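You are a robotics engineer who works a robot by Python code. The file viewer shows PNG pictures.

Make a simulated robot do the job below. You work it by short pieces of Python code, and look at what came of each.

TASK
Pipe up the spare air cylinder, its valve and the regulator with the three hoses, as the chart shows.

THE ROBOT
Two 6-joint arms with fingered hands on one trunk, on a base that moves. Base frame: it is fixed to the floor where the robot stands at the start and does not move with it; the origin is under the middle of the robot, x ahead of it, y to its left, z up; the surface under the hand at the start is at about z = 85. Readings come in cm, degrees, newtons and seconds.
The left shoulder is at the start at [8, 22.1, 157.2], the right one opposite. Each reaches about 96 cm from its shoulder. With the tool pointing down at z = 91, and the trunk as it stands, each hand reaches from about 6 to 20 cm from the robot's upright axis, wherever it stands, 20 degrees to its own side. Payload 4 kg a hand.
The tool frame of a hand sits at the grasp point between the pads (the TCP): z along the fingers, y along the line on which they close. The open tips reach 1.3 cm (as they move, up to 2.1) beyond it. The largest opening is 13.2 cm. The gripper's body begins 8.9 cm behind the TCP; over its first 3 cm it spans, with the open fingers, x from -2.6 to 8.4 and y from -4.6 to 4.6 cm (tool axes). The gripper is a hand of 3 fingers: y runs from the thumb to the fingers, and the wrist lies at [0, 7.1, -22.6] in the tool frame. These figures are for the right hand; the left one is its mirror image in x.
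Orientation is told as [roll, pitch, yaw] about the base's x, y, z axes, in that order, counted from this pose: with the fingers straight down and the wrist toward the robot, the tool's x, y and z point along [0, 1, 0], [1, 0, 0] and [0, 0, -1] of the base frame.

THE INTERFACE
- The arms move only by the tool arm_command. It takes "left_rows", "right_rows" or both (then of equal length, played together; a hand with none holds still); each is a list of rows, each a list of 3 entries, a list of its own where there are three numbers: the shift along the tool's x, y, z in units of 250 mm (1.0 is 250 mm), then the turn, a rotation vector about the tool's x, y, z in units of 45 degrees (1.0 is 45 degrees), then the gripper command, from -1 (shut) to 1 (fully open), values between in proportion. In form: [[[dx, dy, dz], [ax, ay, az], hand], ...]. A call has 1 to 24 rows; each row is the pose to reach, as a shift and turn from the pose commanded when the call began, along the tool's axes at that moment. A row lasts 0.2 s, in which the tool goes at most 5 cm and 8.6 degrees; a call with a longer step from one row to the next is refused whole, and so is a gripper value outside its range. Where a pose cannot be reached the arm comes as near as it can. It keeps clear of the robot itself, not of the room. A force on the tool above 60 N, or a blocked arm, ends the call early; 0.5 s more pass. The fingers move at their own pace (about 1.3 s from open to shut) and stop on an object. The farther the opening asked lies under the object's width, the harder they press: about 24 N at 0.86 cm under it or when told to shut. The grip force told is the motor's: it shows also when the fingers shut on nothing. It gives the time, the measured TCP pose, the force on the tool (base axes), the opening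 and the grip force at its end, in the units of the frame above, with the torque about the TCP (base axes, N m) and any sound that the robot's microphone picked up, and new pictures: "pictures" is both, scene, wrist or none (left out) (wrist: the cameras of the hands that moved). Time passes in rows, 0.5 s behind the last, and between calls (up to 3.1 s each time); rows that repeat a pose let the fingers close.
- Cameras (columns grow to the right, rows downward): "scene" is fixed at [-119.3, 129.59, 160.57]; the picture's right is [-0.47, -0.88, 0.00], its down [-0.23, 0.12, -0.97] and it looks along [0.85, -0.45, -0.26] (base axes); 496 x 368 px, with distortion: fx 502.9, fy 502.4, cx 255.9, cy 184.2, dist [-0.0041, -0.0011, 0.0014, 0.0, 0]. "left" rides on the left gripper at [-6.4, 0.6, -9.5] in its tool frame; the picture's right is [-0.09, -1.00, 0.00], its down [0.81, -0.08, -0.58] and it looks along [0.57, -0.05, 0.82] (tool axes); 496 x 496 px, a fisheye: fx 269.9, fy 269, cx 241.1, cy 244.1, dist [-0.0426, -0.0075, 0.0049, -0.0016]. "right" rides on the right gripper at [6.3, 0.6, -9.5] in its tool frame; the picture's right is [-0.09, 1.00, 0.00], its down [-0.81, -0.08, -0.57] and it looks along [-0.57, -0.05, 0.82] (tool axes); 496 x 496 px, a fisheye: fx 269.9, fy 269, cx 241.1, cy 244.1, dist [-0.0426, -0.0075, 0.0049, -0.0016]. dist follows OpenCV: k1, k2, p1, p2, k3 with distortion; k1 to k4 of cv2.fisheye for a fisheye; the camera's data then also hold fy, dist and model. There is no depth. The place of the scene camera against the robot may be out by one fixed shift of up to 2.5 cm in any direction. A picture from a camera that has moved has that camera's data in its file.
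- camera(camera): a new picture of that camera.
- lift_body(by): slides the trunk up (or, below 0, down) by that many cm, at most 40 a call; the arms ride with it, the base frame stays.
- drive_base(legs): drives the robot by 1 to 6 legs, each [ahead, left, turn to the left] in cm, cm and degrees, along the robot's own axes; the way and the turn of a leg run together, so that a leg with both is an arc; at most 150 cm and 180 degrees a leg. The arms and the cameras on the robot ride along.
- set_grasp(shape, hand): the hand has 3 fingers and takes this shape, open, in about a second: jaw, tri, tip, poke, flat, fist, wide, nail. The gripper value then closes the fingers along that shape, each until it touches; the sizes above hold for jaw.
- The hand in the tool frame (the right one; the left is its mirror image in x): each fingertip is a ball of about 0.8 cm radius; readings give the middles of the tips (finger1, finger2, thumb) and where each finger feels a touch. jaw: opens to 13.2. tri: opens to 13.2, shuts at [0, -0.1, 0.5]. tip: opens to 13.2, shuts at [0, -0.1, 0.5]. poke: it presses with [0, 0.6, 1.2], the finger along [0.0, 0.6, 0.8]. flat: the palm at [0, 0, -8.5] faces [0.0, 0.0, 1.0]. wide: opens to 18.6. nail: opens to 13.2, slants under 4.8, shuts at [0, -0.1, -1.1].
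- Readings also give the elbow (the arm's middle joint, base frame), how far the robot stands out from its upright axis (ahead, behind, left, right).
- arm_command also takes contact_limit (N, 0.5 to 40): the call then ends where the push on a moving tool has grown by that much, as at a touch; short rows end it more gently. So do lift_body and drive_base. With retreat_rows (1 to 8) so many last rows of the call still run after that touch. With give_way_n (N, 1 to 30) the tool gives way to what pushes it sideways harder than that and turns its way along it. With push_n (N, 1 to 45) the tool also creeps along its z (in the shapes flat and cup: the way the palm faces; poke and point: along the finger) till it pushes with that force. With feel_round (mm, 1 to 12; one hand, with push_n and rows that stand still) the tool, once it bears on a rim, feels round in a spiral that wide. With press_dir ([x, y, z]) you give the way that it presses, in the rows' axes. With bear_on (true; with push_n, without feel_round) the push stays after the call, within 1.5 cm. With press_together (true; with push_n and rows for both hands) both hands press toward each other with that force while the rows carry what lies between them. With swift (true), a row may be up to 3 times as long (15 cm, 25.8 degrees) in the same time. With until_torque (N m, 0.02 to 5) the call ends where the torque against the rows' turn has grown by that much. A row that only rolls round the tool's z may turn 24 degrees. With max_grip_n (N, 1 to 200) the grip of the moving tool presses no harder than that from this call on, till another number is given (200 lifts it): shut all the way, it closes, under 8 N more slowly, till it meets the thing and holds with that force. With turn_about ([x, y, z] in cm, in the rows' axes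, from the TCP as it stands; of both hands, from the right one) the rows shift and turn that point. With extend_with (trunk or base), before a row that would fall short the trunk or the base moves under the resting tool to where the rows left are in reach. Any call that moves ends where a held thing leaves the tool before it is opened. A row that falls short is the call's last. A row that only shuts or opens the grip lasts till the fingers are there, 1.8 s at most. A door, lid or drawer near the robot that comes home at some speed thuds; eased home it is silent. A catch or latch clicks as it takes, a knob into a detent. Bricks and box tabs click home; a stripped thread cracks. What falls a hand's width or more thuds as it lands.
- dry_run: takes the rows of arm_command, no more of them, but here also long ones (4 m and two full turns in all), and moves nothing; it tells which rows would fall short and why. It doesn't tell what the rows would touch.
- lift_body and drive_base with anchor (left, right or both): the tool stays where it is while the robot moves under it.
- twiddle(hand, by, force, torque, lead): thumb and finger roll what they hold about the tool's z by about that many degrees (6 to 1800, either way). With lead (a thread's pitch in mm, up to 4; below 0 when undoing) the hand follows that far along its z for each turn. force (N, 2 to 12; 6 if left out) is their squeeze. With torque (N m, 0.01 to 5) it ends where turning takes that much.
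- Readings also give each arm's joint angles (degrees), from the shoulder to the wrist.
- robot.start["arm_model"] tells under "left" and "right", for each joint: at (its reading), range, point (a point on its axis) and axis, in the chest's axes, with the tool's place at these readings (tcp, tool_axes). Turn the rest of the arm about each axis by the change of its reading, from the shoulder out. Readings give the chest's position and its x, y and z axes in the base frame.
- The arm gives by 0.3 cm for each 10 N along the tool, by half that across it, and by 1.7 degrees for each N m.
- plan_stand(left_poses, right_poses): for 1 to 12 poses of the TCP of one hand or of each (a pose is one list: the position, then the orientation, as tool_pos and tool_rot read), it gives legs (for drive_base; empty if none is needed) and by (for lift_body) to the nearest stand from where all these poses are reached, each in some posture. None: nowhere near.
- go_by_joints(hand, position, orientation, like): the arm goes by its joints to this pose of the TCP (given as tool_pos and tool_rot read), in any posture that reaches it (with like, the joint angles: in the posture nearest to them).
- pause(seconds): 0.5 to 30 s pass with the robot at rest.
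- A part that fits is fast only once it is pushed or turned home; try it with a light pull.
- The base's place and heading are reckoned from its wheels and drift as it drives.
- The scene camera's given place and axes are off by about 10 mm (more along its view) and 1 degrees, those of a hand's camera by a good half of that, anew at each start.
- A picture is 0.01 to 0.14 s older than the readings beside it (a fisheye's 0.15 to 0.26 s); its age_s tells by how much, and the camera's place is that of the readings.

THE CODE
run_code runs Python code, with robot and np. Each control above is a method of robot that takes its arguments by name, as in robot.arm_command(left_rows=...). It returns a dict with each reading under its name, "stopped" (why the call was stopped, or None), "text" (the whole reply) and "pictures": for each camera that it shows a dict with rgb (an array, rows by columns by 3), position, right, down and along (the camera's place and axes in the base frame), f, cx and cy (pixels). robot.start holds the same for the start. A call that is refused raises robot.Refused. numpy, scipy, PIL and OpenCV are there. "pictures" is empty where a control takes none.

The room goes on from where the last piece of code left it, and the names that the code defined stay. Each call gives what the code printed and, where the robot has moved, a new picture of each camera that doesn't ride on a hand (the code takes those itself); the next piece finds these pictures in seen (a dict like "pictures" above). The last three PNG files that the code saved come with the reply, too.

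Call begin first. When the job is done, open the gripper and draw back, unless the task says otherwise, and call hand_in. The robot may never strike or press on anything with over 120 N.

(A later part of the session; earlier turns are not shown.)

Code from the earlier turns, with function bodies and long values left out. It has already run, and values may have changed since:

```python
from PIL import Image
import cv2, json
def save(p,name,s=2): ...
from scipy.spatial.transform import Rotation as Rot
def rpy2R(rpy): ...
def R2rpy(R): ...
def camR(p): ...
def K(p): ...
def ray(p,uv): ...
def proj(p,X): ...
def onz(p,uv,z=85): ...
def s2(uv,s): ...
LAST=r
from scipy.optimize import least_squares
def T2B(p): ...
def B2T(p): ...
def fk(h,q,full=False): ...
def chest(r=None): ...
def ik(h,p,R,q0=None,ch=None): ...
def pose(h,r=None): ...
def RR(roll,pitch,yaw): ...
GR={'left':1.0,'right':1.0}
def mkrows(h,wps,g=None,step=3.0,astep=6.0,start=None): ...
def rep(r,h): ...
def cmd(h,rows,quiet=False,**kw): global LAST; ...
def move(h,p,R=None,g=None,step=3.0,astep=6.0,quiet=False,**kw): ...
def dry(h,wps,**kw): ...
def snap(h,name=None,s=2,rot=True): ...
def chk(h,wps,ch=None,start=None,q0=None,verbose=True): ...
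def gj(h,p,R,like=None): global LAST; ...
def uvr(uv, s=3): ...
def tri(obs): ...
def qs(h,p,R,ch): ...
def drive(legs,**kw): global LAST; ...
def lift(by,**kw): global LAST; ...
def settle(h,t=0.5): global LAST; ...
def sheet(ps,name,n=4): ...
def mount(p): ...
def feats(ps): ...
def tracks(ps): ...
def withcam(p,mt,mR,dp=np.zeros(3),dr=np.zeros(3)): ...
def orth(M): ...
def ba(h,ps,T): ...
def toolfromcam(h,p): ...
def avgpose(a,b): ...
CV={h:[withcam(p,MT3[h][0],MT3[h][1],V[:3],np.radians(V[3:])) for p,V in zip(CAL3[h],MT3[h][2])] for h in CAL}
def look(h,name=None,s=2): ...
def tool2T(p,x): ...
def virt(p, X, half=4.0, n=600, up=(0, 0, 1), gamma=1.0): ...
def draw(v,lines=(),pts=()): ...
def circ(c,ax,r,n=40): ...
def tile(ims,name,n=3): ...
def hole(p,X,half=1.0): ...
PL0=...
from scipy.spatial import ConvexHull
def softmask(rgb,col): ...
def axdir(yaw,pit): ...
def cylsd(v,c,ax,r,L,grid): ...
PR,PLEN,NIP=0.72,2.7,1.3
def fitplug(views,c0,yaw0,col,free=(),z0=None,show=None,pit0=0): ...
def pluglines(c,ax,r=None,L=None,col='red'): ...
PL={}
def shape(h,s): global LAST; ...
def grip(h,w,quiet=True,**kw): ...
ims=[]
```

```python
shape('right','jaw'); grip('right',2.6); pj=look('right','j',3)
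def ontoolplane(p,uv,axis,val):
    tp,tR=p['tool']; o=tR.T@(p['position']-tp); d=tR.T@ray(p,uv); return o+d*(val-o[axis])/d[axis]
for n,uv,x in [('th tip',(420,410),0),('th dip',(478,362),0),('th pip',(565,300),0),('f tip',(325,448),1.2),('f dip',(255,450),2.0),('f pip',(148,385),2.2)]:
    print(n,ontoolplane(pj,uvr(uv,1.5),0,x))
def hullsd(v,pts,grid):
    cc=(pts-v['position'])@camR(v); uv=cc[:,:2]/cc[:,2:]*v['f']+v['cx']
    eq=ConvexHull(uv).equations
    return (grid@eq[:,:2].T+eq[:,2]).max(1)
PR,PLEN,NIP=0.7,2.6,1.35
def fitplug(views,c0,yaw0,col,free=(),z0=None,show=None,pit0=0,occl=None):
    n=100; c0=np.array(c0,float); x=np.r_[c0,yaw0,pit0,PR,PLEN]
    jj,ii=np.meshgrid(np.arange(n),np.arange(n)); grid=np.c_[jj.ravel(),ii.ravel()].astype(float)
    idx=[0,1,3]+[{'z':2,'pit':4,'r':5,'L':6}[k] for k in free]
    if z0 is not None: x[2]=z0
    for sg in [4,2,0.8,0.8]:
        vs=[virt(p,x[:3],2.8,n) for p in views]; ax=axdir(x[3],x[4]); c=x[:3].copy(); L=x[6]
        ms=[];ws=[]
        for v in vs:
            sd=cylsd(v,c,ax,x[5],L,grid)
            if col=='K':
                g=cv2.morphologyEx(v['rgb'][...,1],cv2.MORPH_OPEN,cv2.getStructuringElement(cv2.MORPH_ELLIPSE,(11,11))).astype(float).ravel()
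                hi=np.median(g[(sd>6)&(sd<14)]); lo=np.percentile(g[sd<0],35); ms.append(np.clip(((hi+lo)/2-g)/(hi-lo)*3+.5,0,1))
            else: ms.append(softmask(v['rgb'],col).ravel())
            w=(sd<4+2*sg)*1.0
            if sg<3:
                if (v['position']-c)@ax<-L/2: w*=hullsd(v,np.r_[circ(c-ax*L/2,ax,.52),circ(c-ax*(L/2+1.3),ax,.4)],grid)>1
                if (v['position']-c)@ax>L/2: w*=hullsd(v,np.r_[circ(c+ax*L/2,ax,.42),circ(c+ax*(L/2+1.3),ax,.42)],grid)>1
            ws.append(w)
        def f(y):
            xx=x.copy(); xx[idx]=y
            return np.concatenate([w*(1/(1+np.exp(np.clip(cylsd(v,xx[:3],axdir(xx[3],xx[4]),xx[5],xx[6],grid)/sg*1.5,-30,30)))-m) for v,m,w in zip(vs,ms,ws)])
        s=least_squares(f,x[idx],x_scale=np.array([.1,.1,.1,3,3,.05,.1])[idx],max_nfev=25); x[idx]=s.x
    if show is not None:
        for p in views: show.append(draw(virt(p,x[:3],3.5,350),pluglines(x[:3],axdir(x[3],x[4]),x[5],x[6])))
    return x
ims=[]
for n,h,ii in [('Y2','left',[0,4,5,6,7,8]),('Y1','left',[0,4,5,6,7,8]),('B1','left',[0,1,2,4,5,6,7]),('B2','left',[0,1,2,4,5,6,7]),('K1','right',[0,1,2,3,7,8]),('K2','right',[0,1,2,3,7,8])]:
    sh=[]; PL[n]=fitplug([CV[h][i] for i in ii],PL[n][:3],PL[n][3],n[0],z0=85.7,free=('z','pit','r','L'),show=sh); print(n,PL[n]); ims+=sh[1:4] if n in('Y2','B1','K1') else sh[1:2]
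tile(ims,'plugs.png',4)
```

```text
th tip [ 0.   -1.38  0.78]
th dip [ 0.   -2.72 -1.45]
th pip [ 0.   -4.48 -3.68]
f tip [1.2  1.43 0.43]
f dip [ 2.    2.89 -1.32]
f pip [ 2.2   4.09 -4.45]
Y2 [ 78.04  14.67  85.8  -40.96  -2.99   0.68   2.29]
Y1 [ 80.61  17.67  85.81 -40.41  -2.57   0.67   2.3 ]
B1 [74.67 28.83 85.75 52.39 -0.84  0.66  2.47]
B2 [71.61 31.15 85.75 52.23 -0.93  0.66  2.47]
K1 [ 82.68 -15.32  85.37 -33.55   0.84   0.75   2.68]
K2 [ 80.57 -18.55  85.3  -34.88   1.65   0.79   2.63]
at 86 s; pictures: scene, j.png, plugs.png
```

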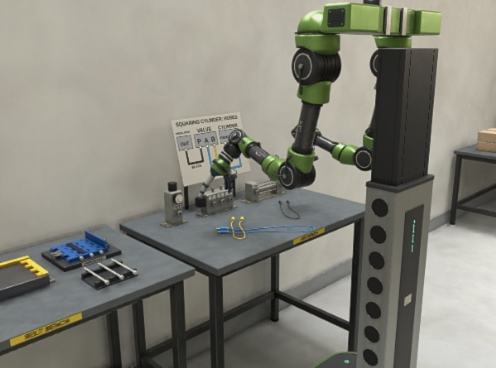

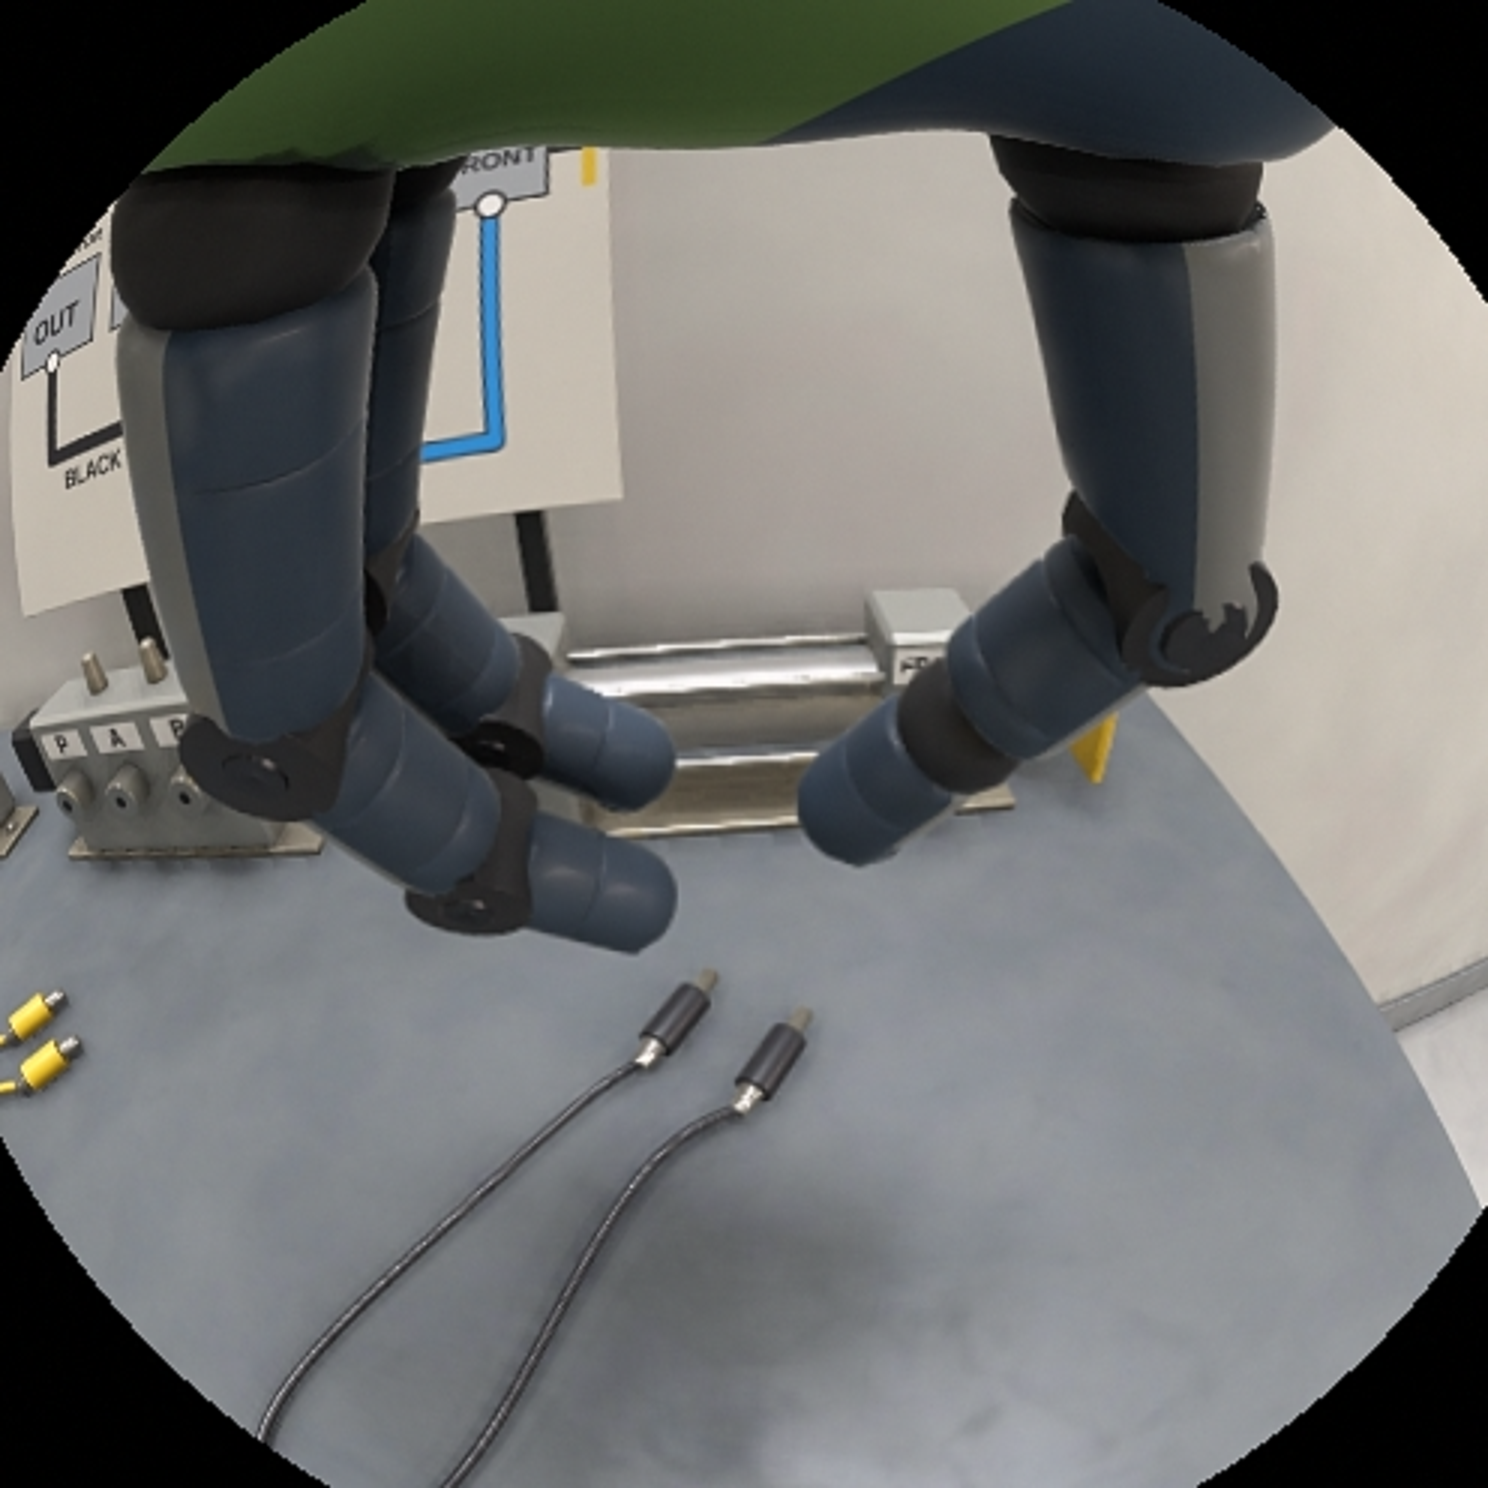

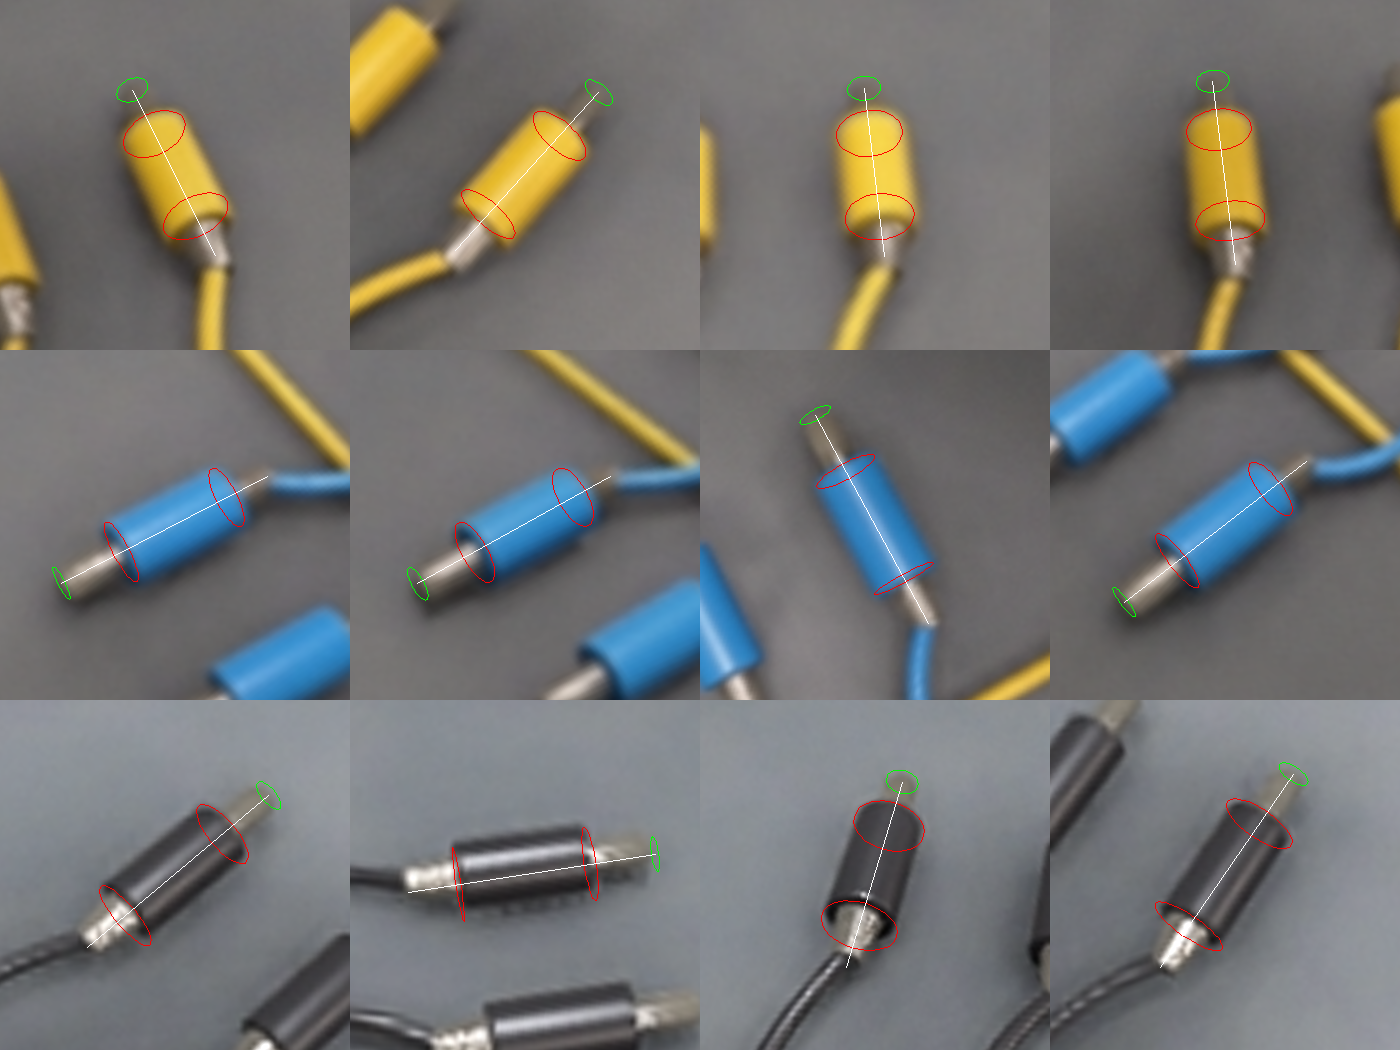

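```python
SG={'left':1,'right':-1}   # plug's forward axis along tool x
def Rg(h,yaw,lean=0,pit=0):
    # tool down, plug forward axis at 'yaw'; lean about the plug axis (+: wrist goes to the right), pit: nose up
    return Rot.from_euler('z',yaw,degrees=True).as_matrix()@Rot.from_euler('y',-pit,degrees=True).as_matrix()@Rot.from_euler('x',lean,degrees=True).as_matrix()@RR(0,0,-90*SG[h])
def g_of(w): return float(w/13.2*2-1)
c=PL['Y2'][:3]; ya=PL['Y2'][3]; ax=axdir(ya,0)
tp=c-0.6*ax
w=[([tp[0],tp[1],92],Rg('left',ya)),([tp[0],tp[1],86.3],None),([tp[0],tp[1],98],None),([77,30,100],Rg('left',-20)),([76,42,94],Rg('left',0)),([76,42,86.3],Rg('left',0))]
q,e=chk('left',w)
if e<0.1:
    grip('left',2.7); move('left',*w[0]); settle('left'); p=look('left','a',2)
    sh=[]; x=fitplug([p],c,ya,'Y',z0=85.7,show=sh); print(x); tile(sh,'b.png')
```

```text
-> [77.58 15.07 92.  ] q [ -23.   21.    0.   66.  -39.  -77. -102.] err 0.00 worst 0.00 maxjump 9
 -> [77.58 15.07 86.3 ] q [-23.  24.   0.  51. -41. -68. -94.] err 0.00 worst 0.00 maxjump 9
 -> [77.58 15.07 98.  ] q [ -23.   21.    0.   77.  -38.  -85. -108.] err 0.00 worst 0.00 maxjump 11
 -> [ 77.  30. 100.] q [  -8.   17.    0.   85.  -39.  -92. -107.] err 0.00 worst 0.00 maxjump 11
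 -> [76. 42. 94.] q [  6.  19.   0.  72. -40. -88. -95.] err 0.00 worst 0.00 maxjump 11
 -> [76.  42.  86.3] q [  6.  22.   0.  54. -41. -76. -86.] err 0.00 worst 0.00 maxjump 11
left t 90.9 pos [77.53 14.91 92.15] rpy [   0.     0.4 -131.3] F [0.03 0.1  0.1 ] w 2.77 gf 0.0 q [-24.0, 20.8, 0.0, 67.5, -39.3, -77.6, -102.1] stopped None
  >> left joints allow a turn about the tool's z of: [60.0, -290.0]
[ 77.94  14.82  85.7  -41.17   0.     0.7    2.6 ]
at 91 s; pictures: scene, a.png, b.png
```

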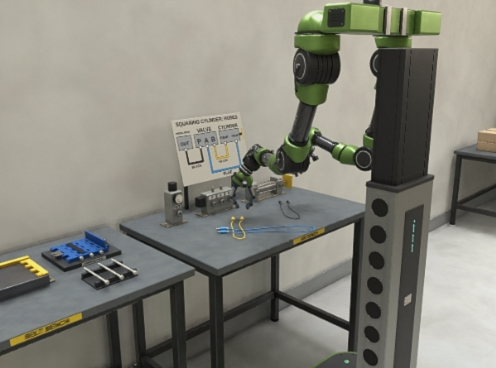

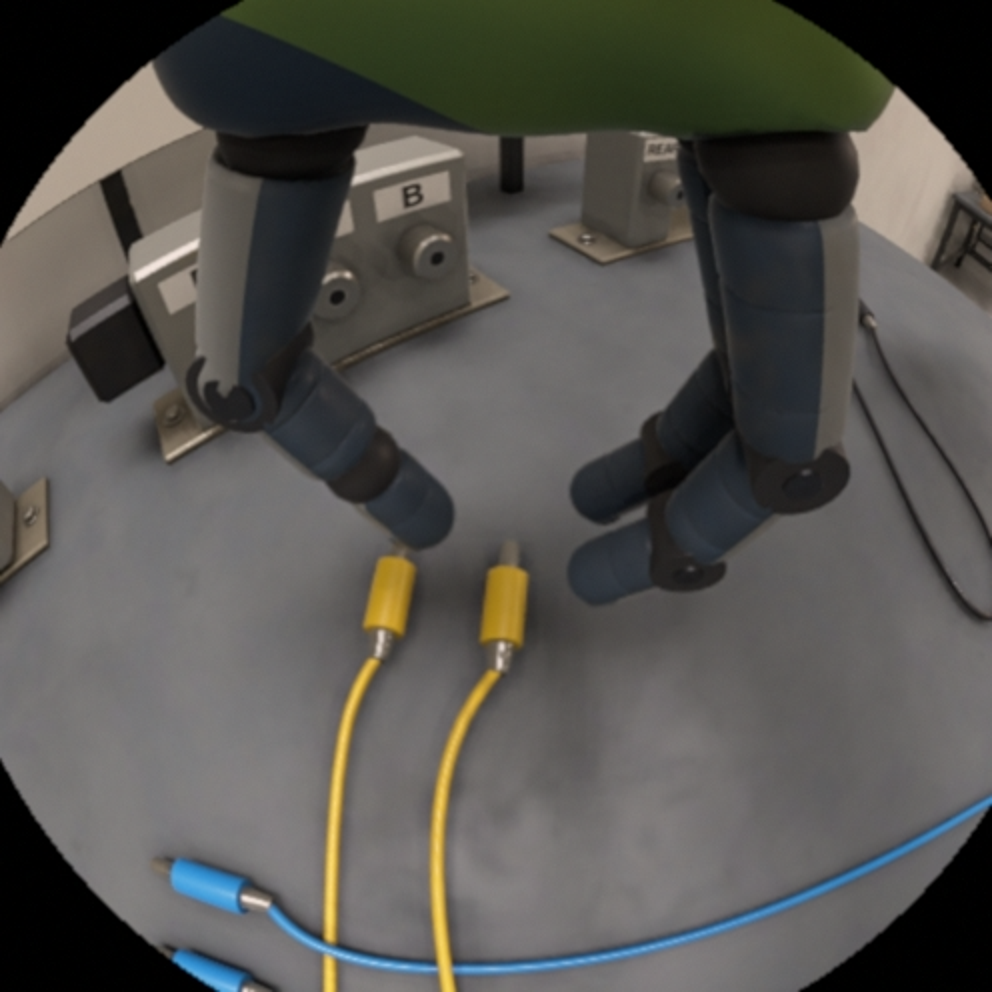

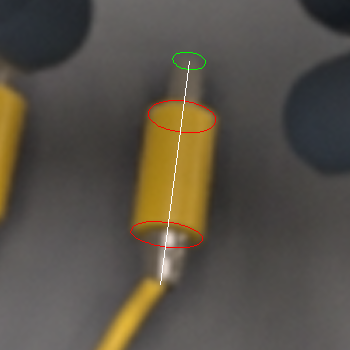

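```python
c=x[:3]; ya=x[3]; ax=axdir(ya,0); tp=c-0.55*ax
move('left',[tp[0],tp[1],87.6],Rg('left',ya),step=1.5)
r=move('left',[tp[0],tp[1],85.9],Rg('left',ya),step=0.15,contact_limit=2.5)
settle('left'); rep(LAST,'left'); print(LAST['left_fingertips'])
p=look('left','a',2)
sh=[]; x2=fitplug([p],c,ya,'Y',z0=85.7,show=sh); print(x2,p['tool'][1].T@(x2[:3]-p['tool'][0])); tile(sh,'b.png')
```

```text
left t 92.7 pos [77.46 15.08 87.44] rpy [  -0.1   -0.4 -131.2] F [-0.13 -0.07 -0.7 ] w 2.77 gf 0.1 q [-23.5, 22.6, 0.0, 57.0, -40.2, -70.8, -96.9] stopped None
  >> left joints allow a turn about the tool's z of: [60.0, -60.0]
left t 95.2 pos [77.68 15.25 86.49] rpy [  -0.1   -0.3 -131.2] F [-0.47 -0.17  2.  ] w 2.68 gf 0.1 q [-23.3, 23.4, 0.0, 53.9, -40.8, -68.8, -95.4] stopped stopped in row 10 (left hand): the force on the tool changed by as much as was asked; the commanded pose now lies on the row's line, as far along as the tool got
  >> left_touch: [-, -, [0.14, -2.44, 1.5]]
  >> left joints allow a turn about the tool's z of: [60.0, -50.0]
  >> stopped in row 10 (left hand): the force on the tool changed by as much as was asked; the commanded pose now lies on the row's line, as far along as the tool got
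left t 95.8 pos [77.64 15.22 86.51] rpy [  -0.1   -0.1 -131.1] F [-1.34 -0.94  2.4 ] w 2.63 gf 0.0 q [-23.3, 23.5, 0.0, 53.8, -40.9, -68.8, -95.3] stopped None
  >> left_mean force: [0.2, 0.63, 2.21]
  >> left_touch: [-, -, [0.1, -2.5, 1.46]]
  >> right_mean force: [-0.1, 0.23, -0.13]
[[-1.2, 2.11, 0.46], [1.14, 2.17, 0.5], [-0.05, -2.34, 0.44]]
[ 77.96  14.84  85.7  -41.22   0.     0.7    2.6 ] [0.58 0.11 0.83]
at 96 s; pictures: scene, a.png, b.png
```

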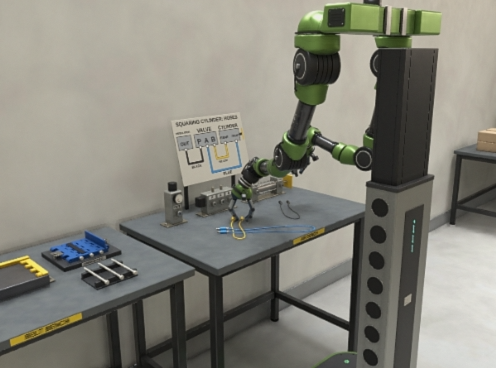

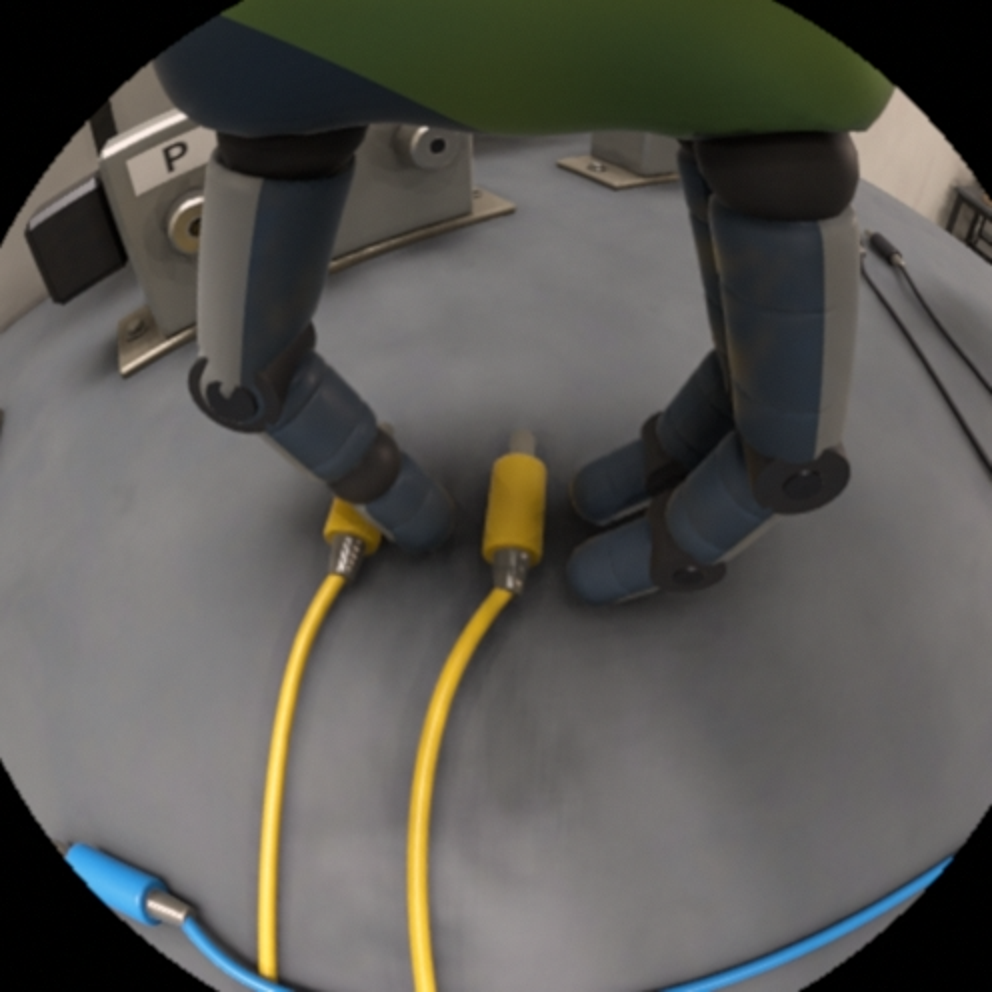

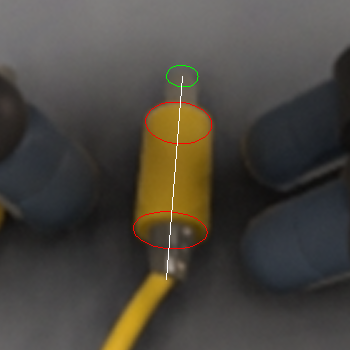

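```python
r=grip('left',None,quiet=False,max_grip_n=10); print(LAST['left_fingertips'])
settle('left'); rep(LAST,'left'); print(LAST['left_fingertips'])
def inhand(h,col,name='a',c0=None,free=(),z=None):
    p=look(h,name,2); tp,tR=p['tool']
    # work in a frame where the tool is upright with plug forward = +x
    A=Rg(h,0)@tR.T; q=dict(p); q['position']=A@(p['position']-tp)
    for k in ['right','down','along']: q[k]=A@p[k]
    sh=[]; x=fitplug([q],c0 if c0 is not None else [0.55,0,-0.8],0,col,z0=z,free=free,show=sh)
    return p,q,x,sh
p,q,x,sh=inhand('left','Y'); print(x); tile(sh,'b.png')
```

```text
left t 97.2 pos [77.57 15.14 86.45] rpy [  -0.1   -0.1 -131.1] F [-0.03 -0.1   2.4 ] w 0.87 gf 9.8 q [-23.4, 23.5, 0.0, 53.7, -41.0, -68.9, -95.2] stopped None
  >> left_mean force: [-0.04, 0.45, 2.29]
  >> left_touch: [[-0.96, 0.65, 0.63], [1.07, 0.79, 0.73], [0.09, -0.51, 0.54]]
  >> right_mean force: [0.06, -0.08, -0.06]
  >> left joints allow a turn about the tool's z of: [60.0, -50.0]
[[-1.21, 1.36, 0.48], [1.16, 1.3, 0.5], [0.03, -1.07, 0.27]]
left t 97.7 pos [77.57 15.14 86.45] rpy [  -0.1   -0.1 -131.1] F [-0.27 -0.54  1.6 ] w 0.86 gf 10.0 q [-23.4, 23.5, 0.0, 53.7, -41.0, -68.9, -95.2] stopped None
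  >> left_mean force: [-0.07, 0.06, 1.23]
  >> left_touch: [[-0.96, 0.79, 0.62], [1.08, 0.8, 0.69], [0.13, -0.47, 0.63]]
  >> right_mean force: [0.23, -0.44, -0.03]
[[-1.21, 1.36, 0.48], [1.16, 1.3, 0.5], [0.06, -1.11, 0.41]]
[ 0.61 -0.15 -0.8   5.58  0.    0.7   2.6 ]
at 98 s; pictures: scene, a.png, b.png
```

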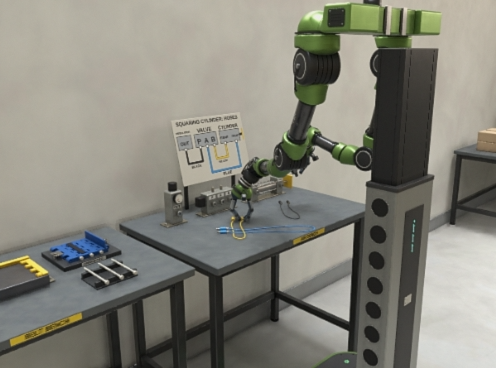

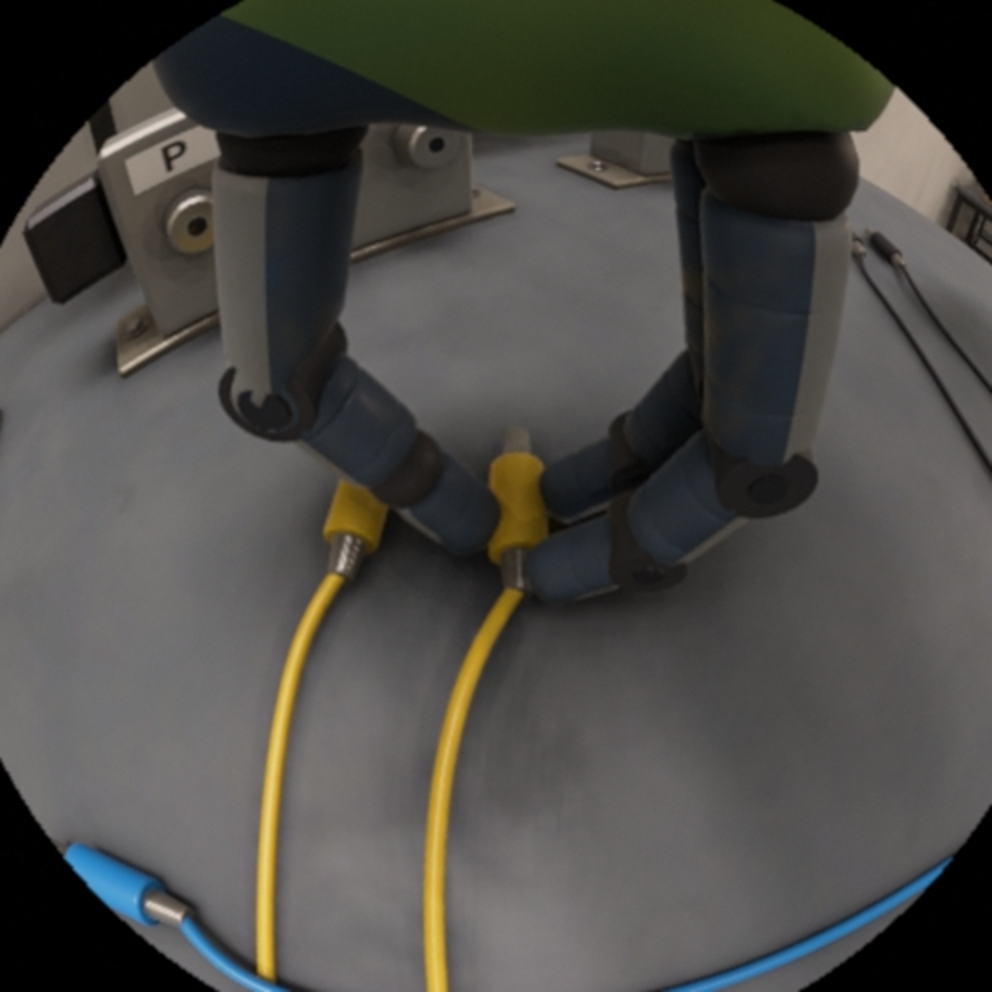

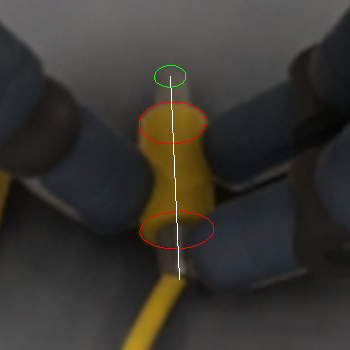

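```python
p0,R0g=pose('left')
move('left',p0+[0,0,2.4],R0g,step=0.6); move('left',p0+[-1,1,6],R0g,step=1.2); settle('left'); rep(LAST,'left'); print(LAST['left_fingertips'])
p,q,x,sh=inhand('left','Y'); print(x); tile(sh,'b.png')
```

```text
left t 99.3 pos [77.55 15.25 88.8 ] rpy [  -0.1   -0.1 -131.1] F [ 0.42 -0.34 -0.1 ] w 0.86 gf 10.1 q [-23.4, 21.9, 0.0, 60.1, -39.9, -72.6, -98.6] stopped None
  >> left_touch: [[-0.96, 0.64, 0.52], [1.07, 0.73, 0.71], [0.14, -0.53, 0.56]]
  >> left joints allow a turn about the tool's z of: [60.0, -60.0]
left t 100.6 pos [76.58 16.23 92.44] rpy [   0.    -0.1 -131.1] F [-0.63 -0.33 -0.2 ] w 0.86 gf 9.2 q [-22.9, 18.3, 0.0, 71.8, -38.5, -78.4, -104.2] stopped None
  >> left_touch: [[-1.06, 0.65, 0.58], [1.1, 0.71, 0.75], [0.07, -0.5, 0.54]]
  >> left joints allow a turn about the tool's z of: [60.0, -290.0]
left t 101.1 pos [76.58 16.25 92.43] rpy [  -0.1   -0.1 -131.1] F [ 0.32 -0.31 -0.3 ] w 0.86 gf 9.8 q [-22.8, 18.3, 0.0, 71.7, -38.5, -78.5, -104.3] stopped None
  >> left_mean force: [-0.14, 0.12, -0.62]
  >> left_touch: [[-1.08, 0.69, 0.59], [1.04, 0.7, 0.71], [0.03, -0.47, 0.58]]
  >> right_mean force: [0.25, -0.11, 0.01]
[[-1.21, 1.36, 0.48], [1.16, 1.3, 0.5], [0.06, -1.11, 0.41]]
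[ 0.57 -0.14 -0.8   5.52  0.    0.7   2.6 ]
at 101 s; pictures: scene, a.png, b.png
```

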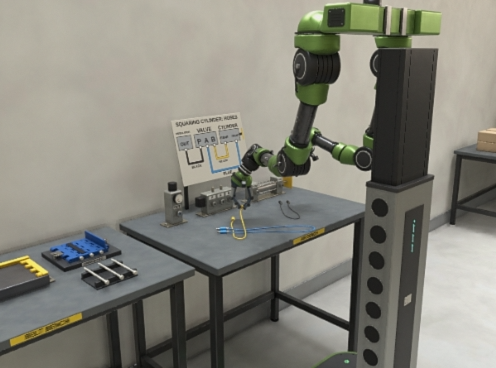

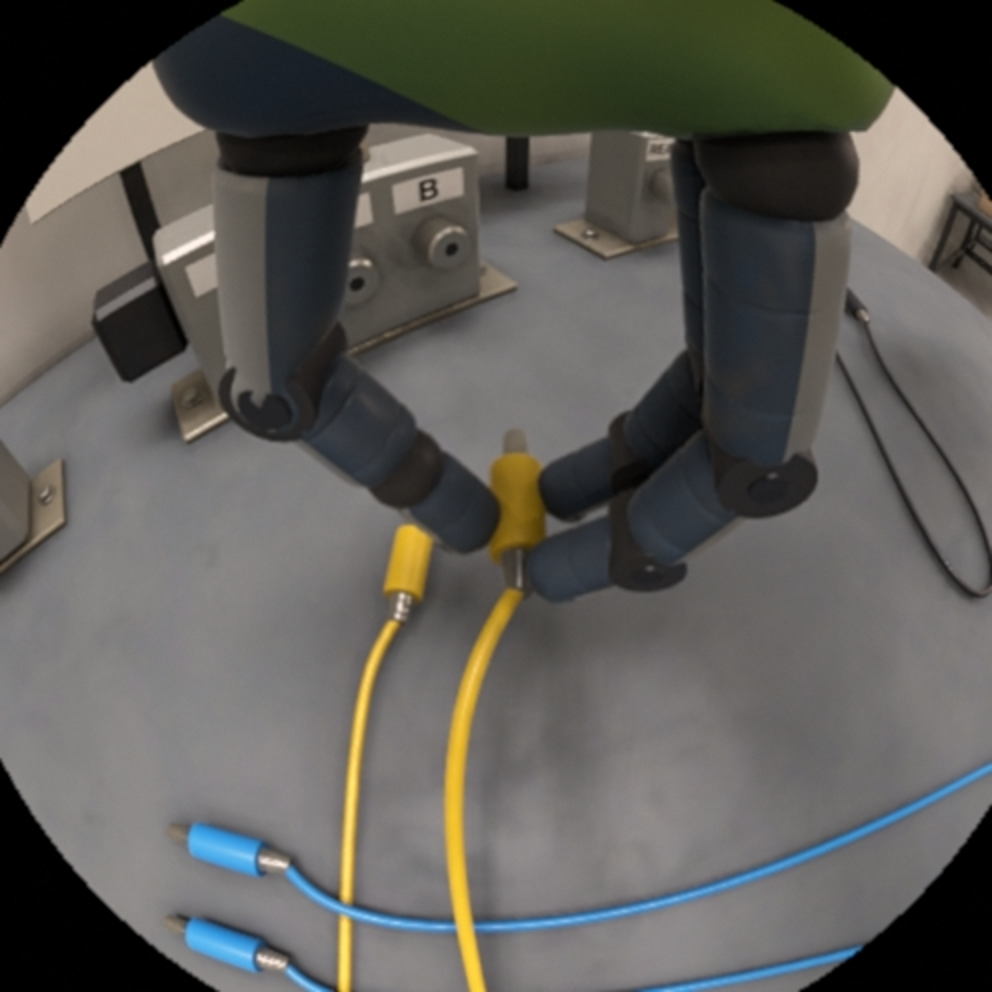

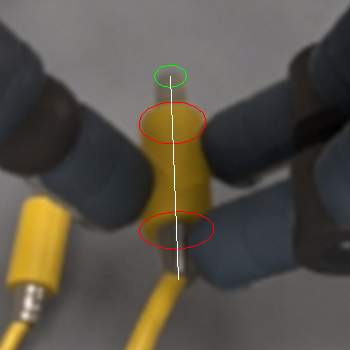

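```python
w=[([68,-6,96],RR(-35,0,160))]
q_,e=chk('right',w)
if e<0.1:
    move('right',*w[0]); settle('right'); pr_=look('right','r',2)
    tp,tR=pose('left'); A=Rg('left',0)@tR.T
    c=tp+A.T@x[:3]; ax=A.T@axdir(x[3],x[4])
    tile([draw(virt(pr_,c,4,600),pluglines(c,ax)),draw(virt(pr_,c,4,600))],'b.png')
```

```text
-> [68. -6. 96.] q [   3.  -11.    0.  105.   19.  -46. -157.] err 0.00 worst 0.00 maxjump 14
right t 104.3 pos [67.99 -5.98 95.89] rpy [-35.1   0.1 159.6] F [ 0.23 -0.28 -0.4 ] w 2.65 gf 0.0 q [3.0, -11.3, 0.0, 105.2, 18.9, -45.4, -157.0] stopped None
  >> left_touch: [[-1.01, 0.63, 0.62], [1.1, 0.7, 0.7], [0.03, -0.61, 0.56]]
  >> right joints allow a turn about the tool's z of: [110.0, 0.0]
at 105 s; pictures: scene, r.png, b.png
```

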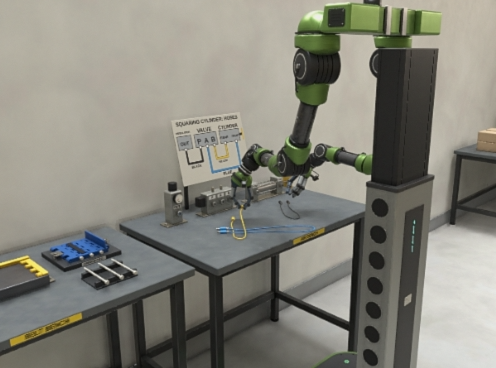

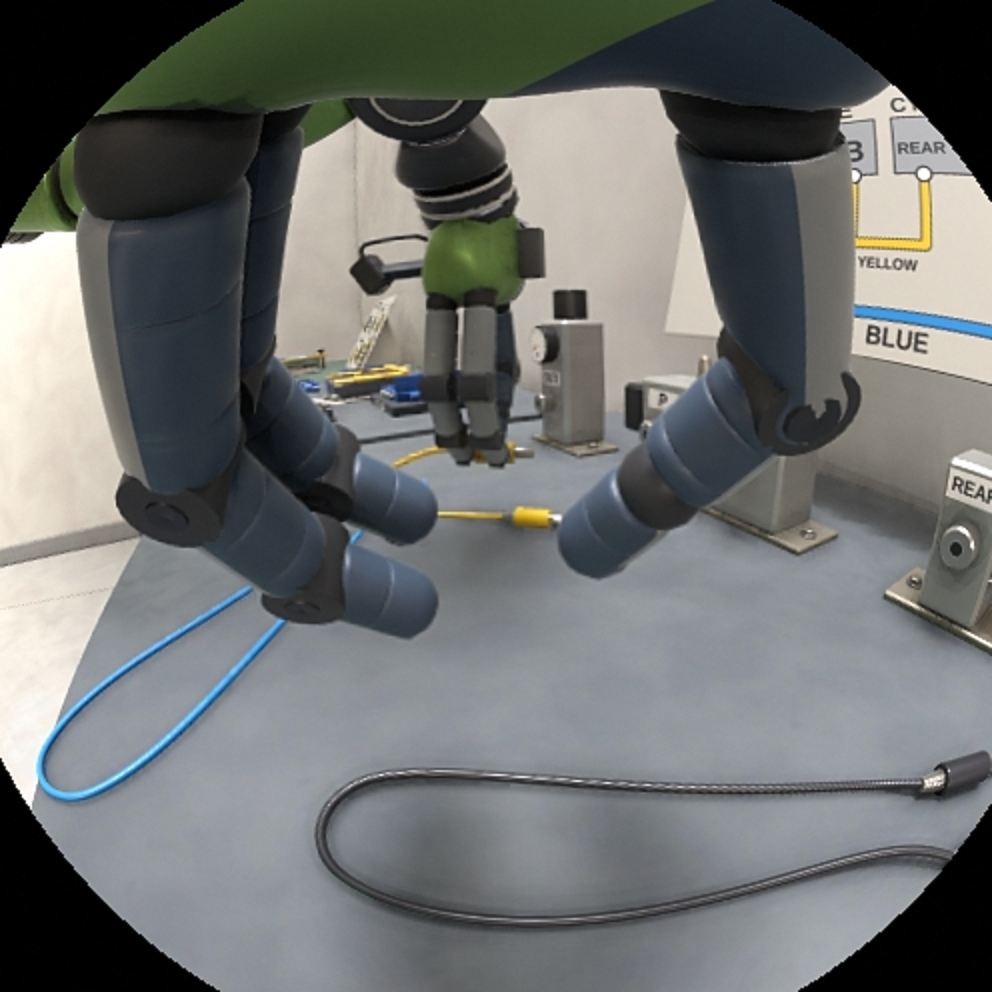

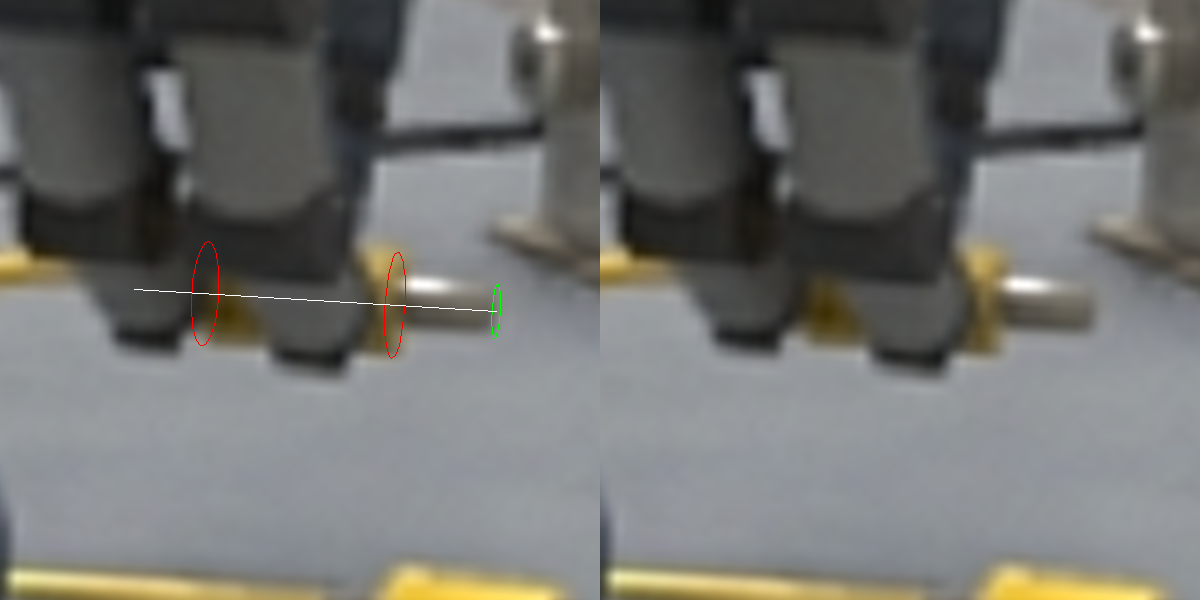

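```python
grip('right',13.2)
w=[([74,22,99],Rg('left',-35)),([72,31,101],Rg('left',-15)),([72,39,98],Rg('left',10)),([72,44,92],Rg('left',20))]
q_,e=chk('left',w)
if e<0.1:
    for p_,R_ in w[:2]: move('left',p_,R_,step=2,astep=4,quiet=True)
    look('right','r0',2)
    for p_,R_ in w[2:]: move('left',p_,R_,step=2,astep=4,quiet=True)
    settle('left'); rep(LAST,'left'); look('left','a',2); look('right','r',2)
```

```text
-> [74. 22. 99.] q [ -17.   13.    0.   90.  -38.  -89. -112.] err 0.00 worst 0.00 maxjump 9
 -> [ 72.  31. 101.] q [  -7.   11.    0.   96.  -40.  -98. -106.] err 0.00 worst 0.00 maxjump 9
 -> [72. 39. 98.] q [   2.   14.    0.   86.  -41. -103.  -91.] err 0.00 worst 0.00 maxjump 9
 -> [72. 44. 92.] q [  9.  18.   0.  71. -39. -97. -81.] err 0.00 worst 0.00 maxjump 9
left t 113.5 pos [72.1  43.89 91.96] rpy [  0.    0.  -69.7] F [0.75 0.39 0.8 ] w 0.94 gf 9.5 q [8.4, 17.0, 0.0, 73.0, -39.4, -97.5, -80.7] stopped None
  >> left_mean force: [0.05, 0.04, -0.59]
  >> left_touch: [[-1.03, 0.56, 0.61], [1.09, 0.77, 0.65], [0.09, -0.66, 0.65]]
  >> right_mean force: [-0.3, 0.02, 0.0]
at 114 s; pictures: scene, r0.png, a.png, r.png
```

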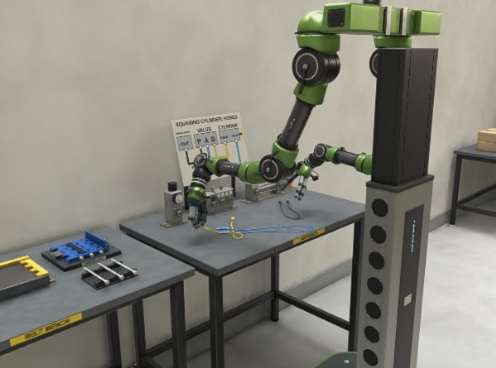

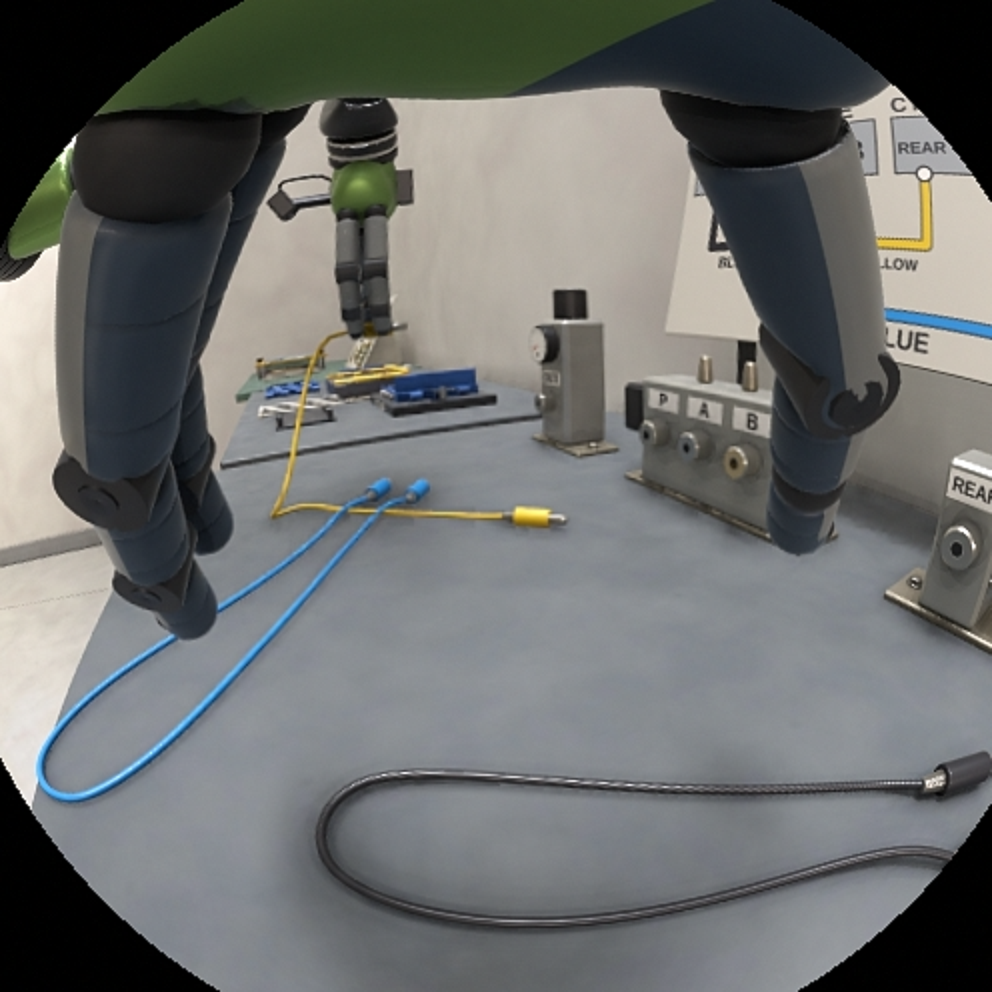

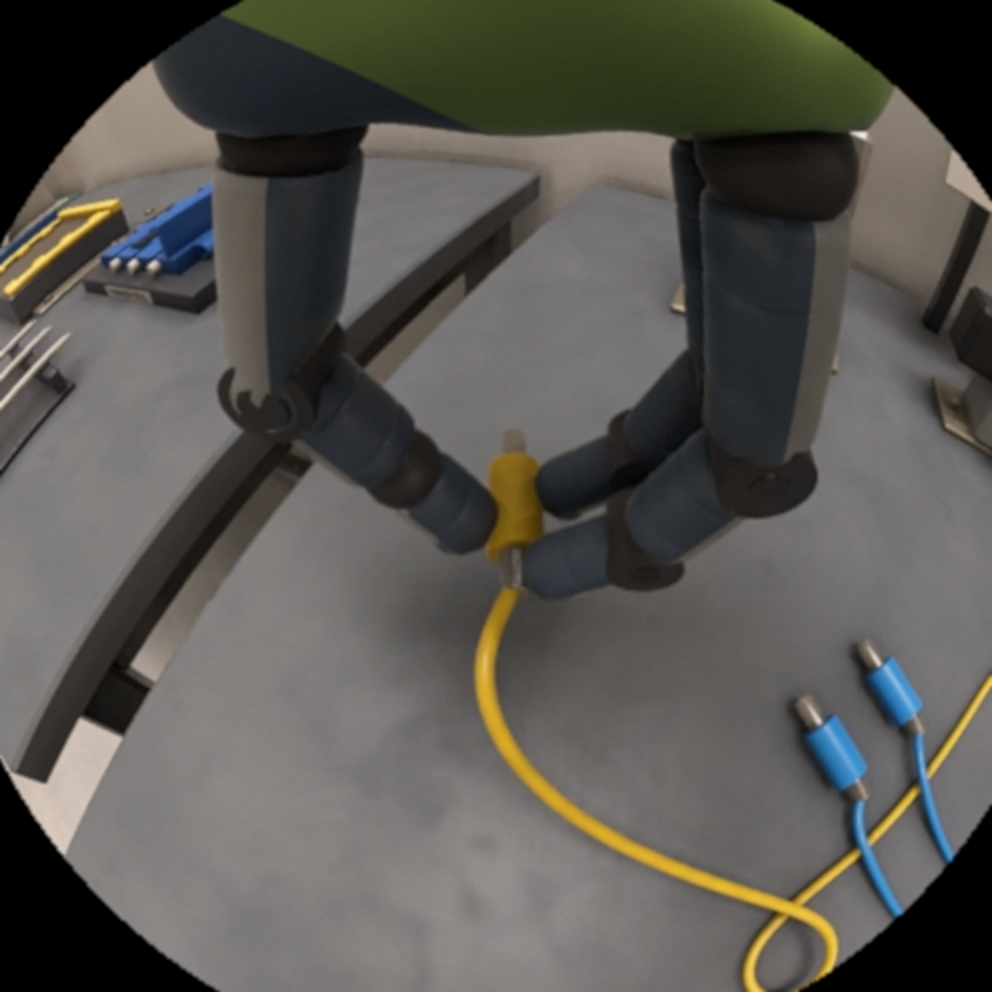

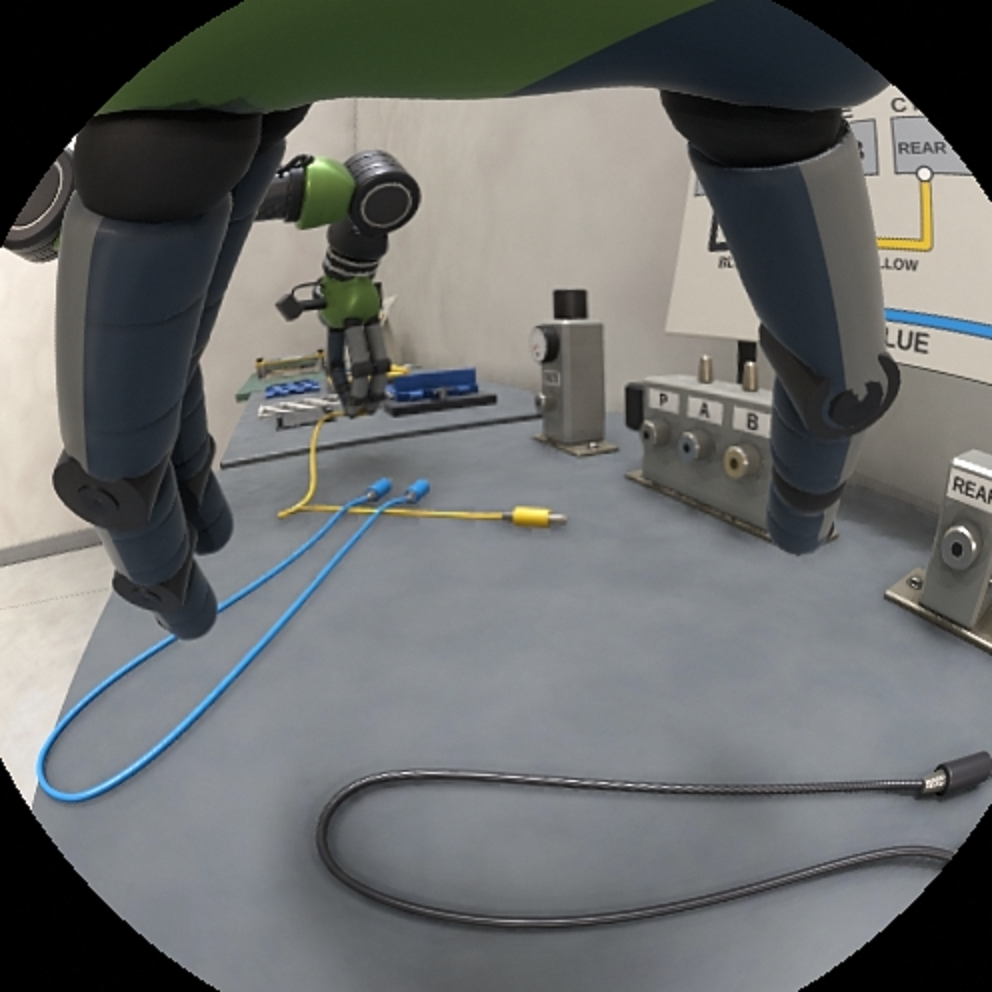

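```python
move('left',[74,42,87.6],Rg('left',15),step=1.5,quiet=True)
move('left',[74,42,86.2],Rg('left',15),step=0.2,contact_limit=2.5)
grip('left',2.8,quiet=False); settle('left')
move('left',[74,42,92],Rg('left',15),step=1.5,quiet=True)
grip('left',10)
move('left',[68,38,101],Rg('left',5,0,10)); settle('left'); look('left','a',2);
```

```text
left t 117.2 pos [73.93 41.98 86.45] rpy [  0.4   0.  -74.9] F [ 1.49 -0.26  0.7 ] w 1.0 gf 10.3 q [5.8, 20.8, 0.0, 57.7, -39.5, -86.8, -75.2] stopped stopped in row 8 (left hand): the force on the tool changed by as much as was asked; the commanded pose now lies on the row's line, as far along as the tool got
  >> left_touch: [[-1.05, 0.58, 0.59], [1.09, 0.69, 0.57], [0.15, -0.59, 0.61]]
  >> left joints allow a turn about the tool's z of: [80.0, -260.0]
  >> stopped in row 8 (left hand): the force on the tool changed by as much as was asked; the commanded pose now lies on the row's line, as far along as the tool got
left t 118.4 pos [73.91 41.98 86.45] rpy [  0.4   0.  -74.9] F [-0.24 -0.45  1.8 ] w 2.88 gf 0.0 q [5.8, 20.8, 0.0, 57.7, -39.5, -86.8, -75.2] stopped None
  >> left_mean force: [-0.19, 0.0, 0.45]
  >> left_touch: [-, [0.61, 2.06, 1.53], -]
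  >> right_mean force: [-0.07, -0.07, -0.01]
  >> left joints allow a turn about the tool's z of: [80.0, -260.0]
left t 122.8 pos [ 67.99  37.96 100.96] rpy [ 10.2   0.2 -85. ] F [-0.94 -0.65  0.2 ] w 10.09 gf 0.1 q [0.5, 1.6, 0.0, 107.0, -41.5, -99.2, -92.2] stopped None
  >> left joints allow a turn about the tool's z of: [70.0, -20.0]
at 123 s; pictures: scene, a.png
```

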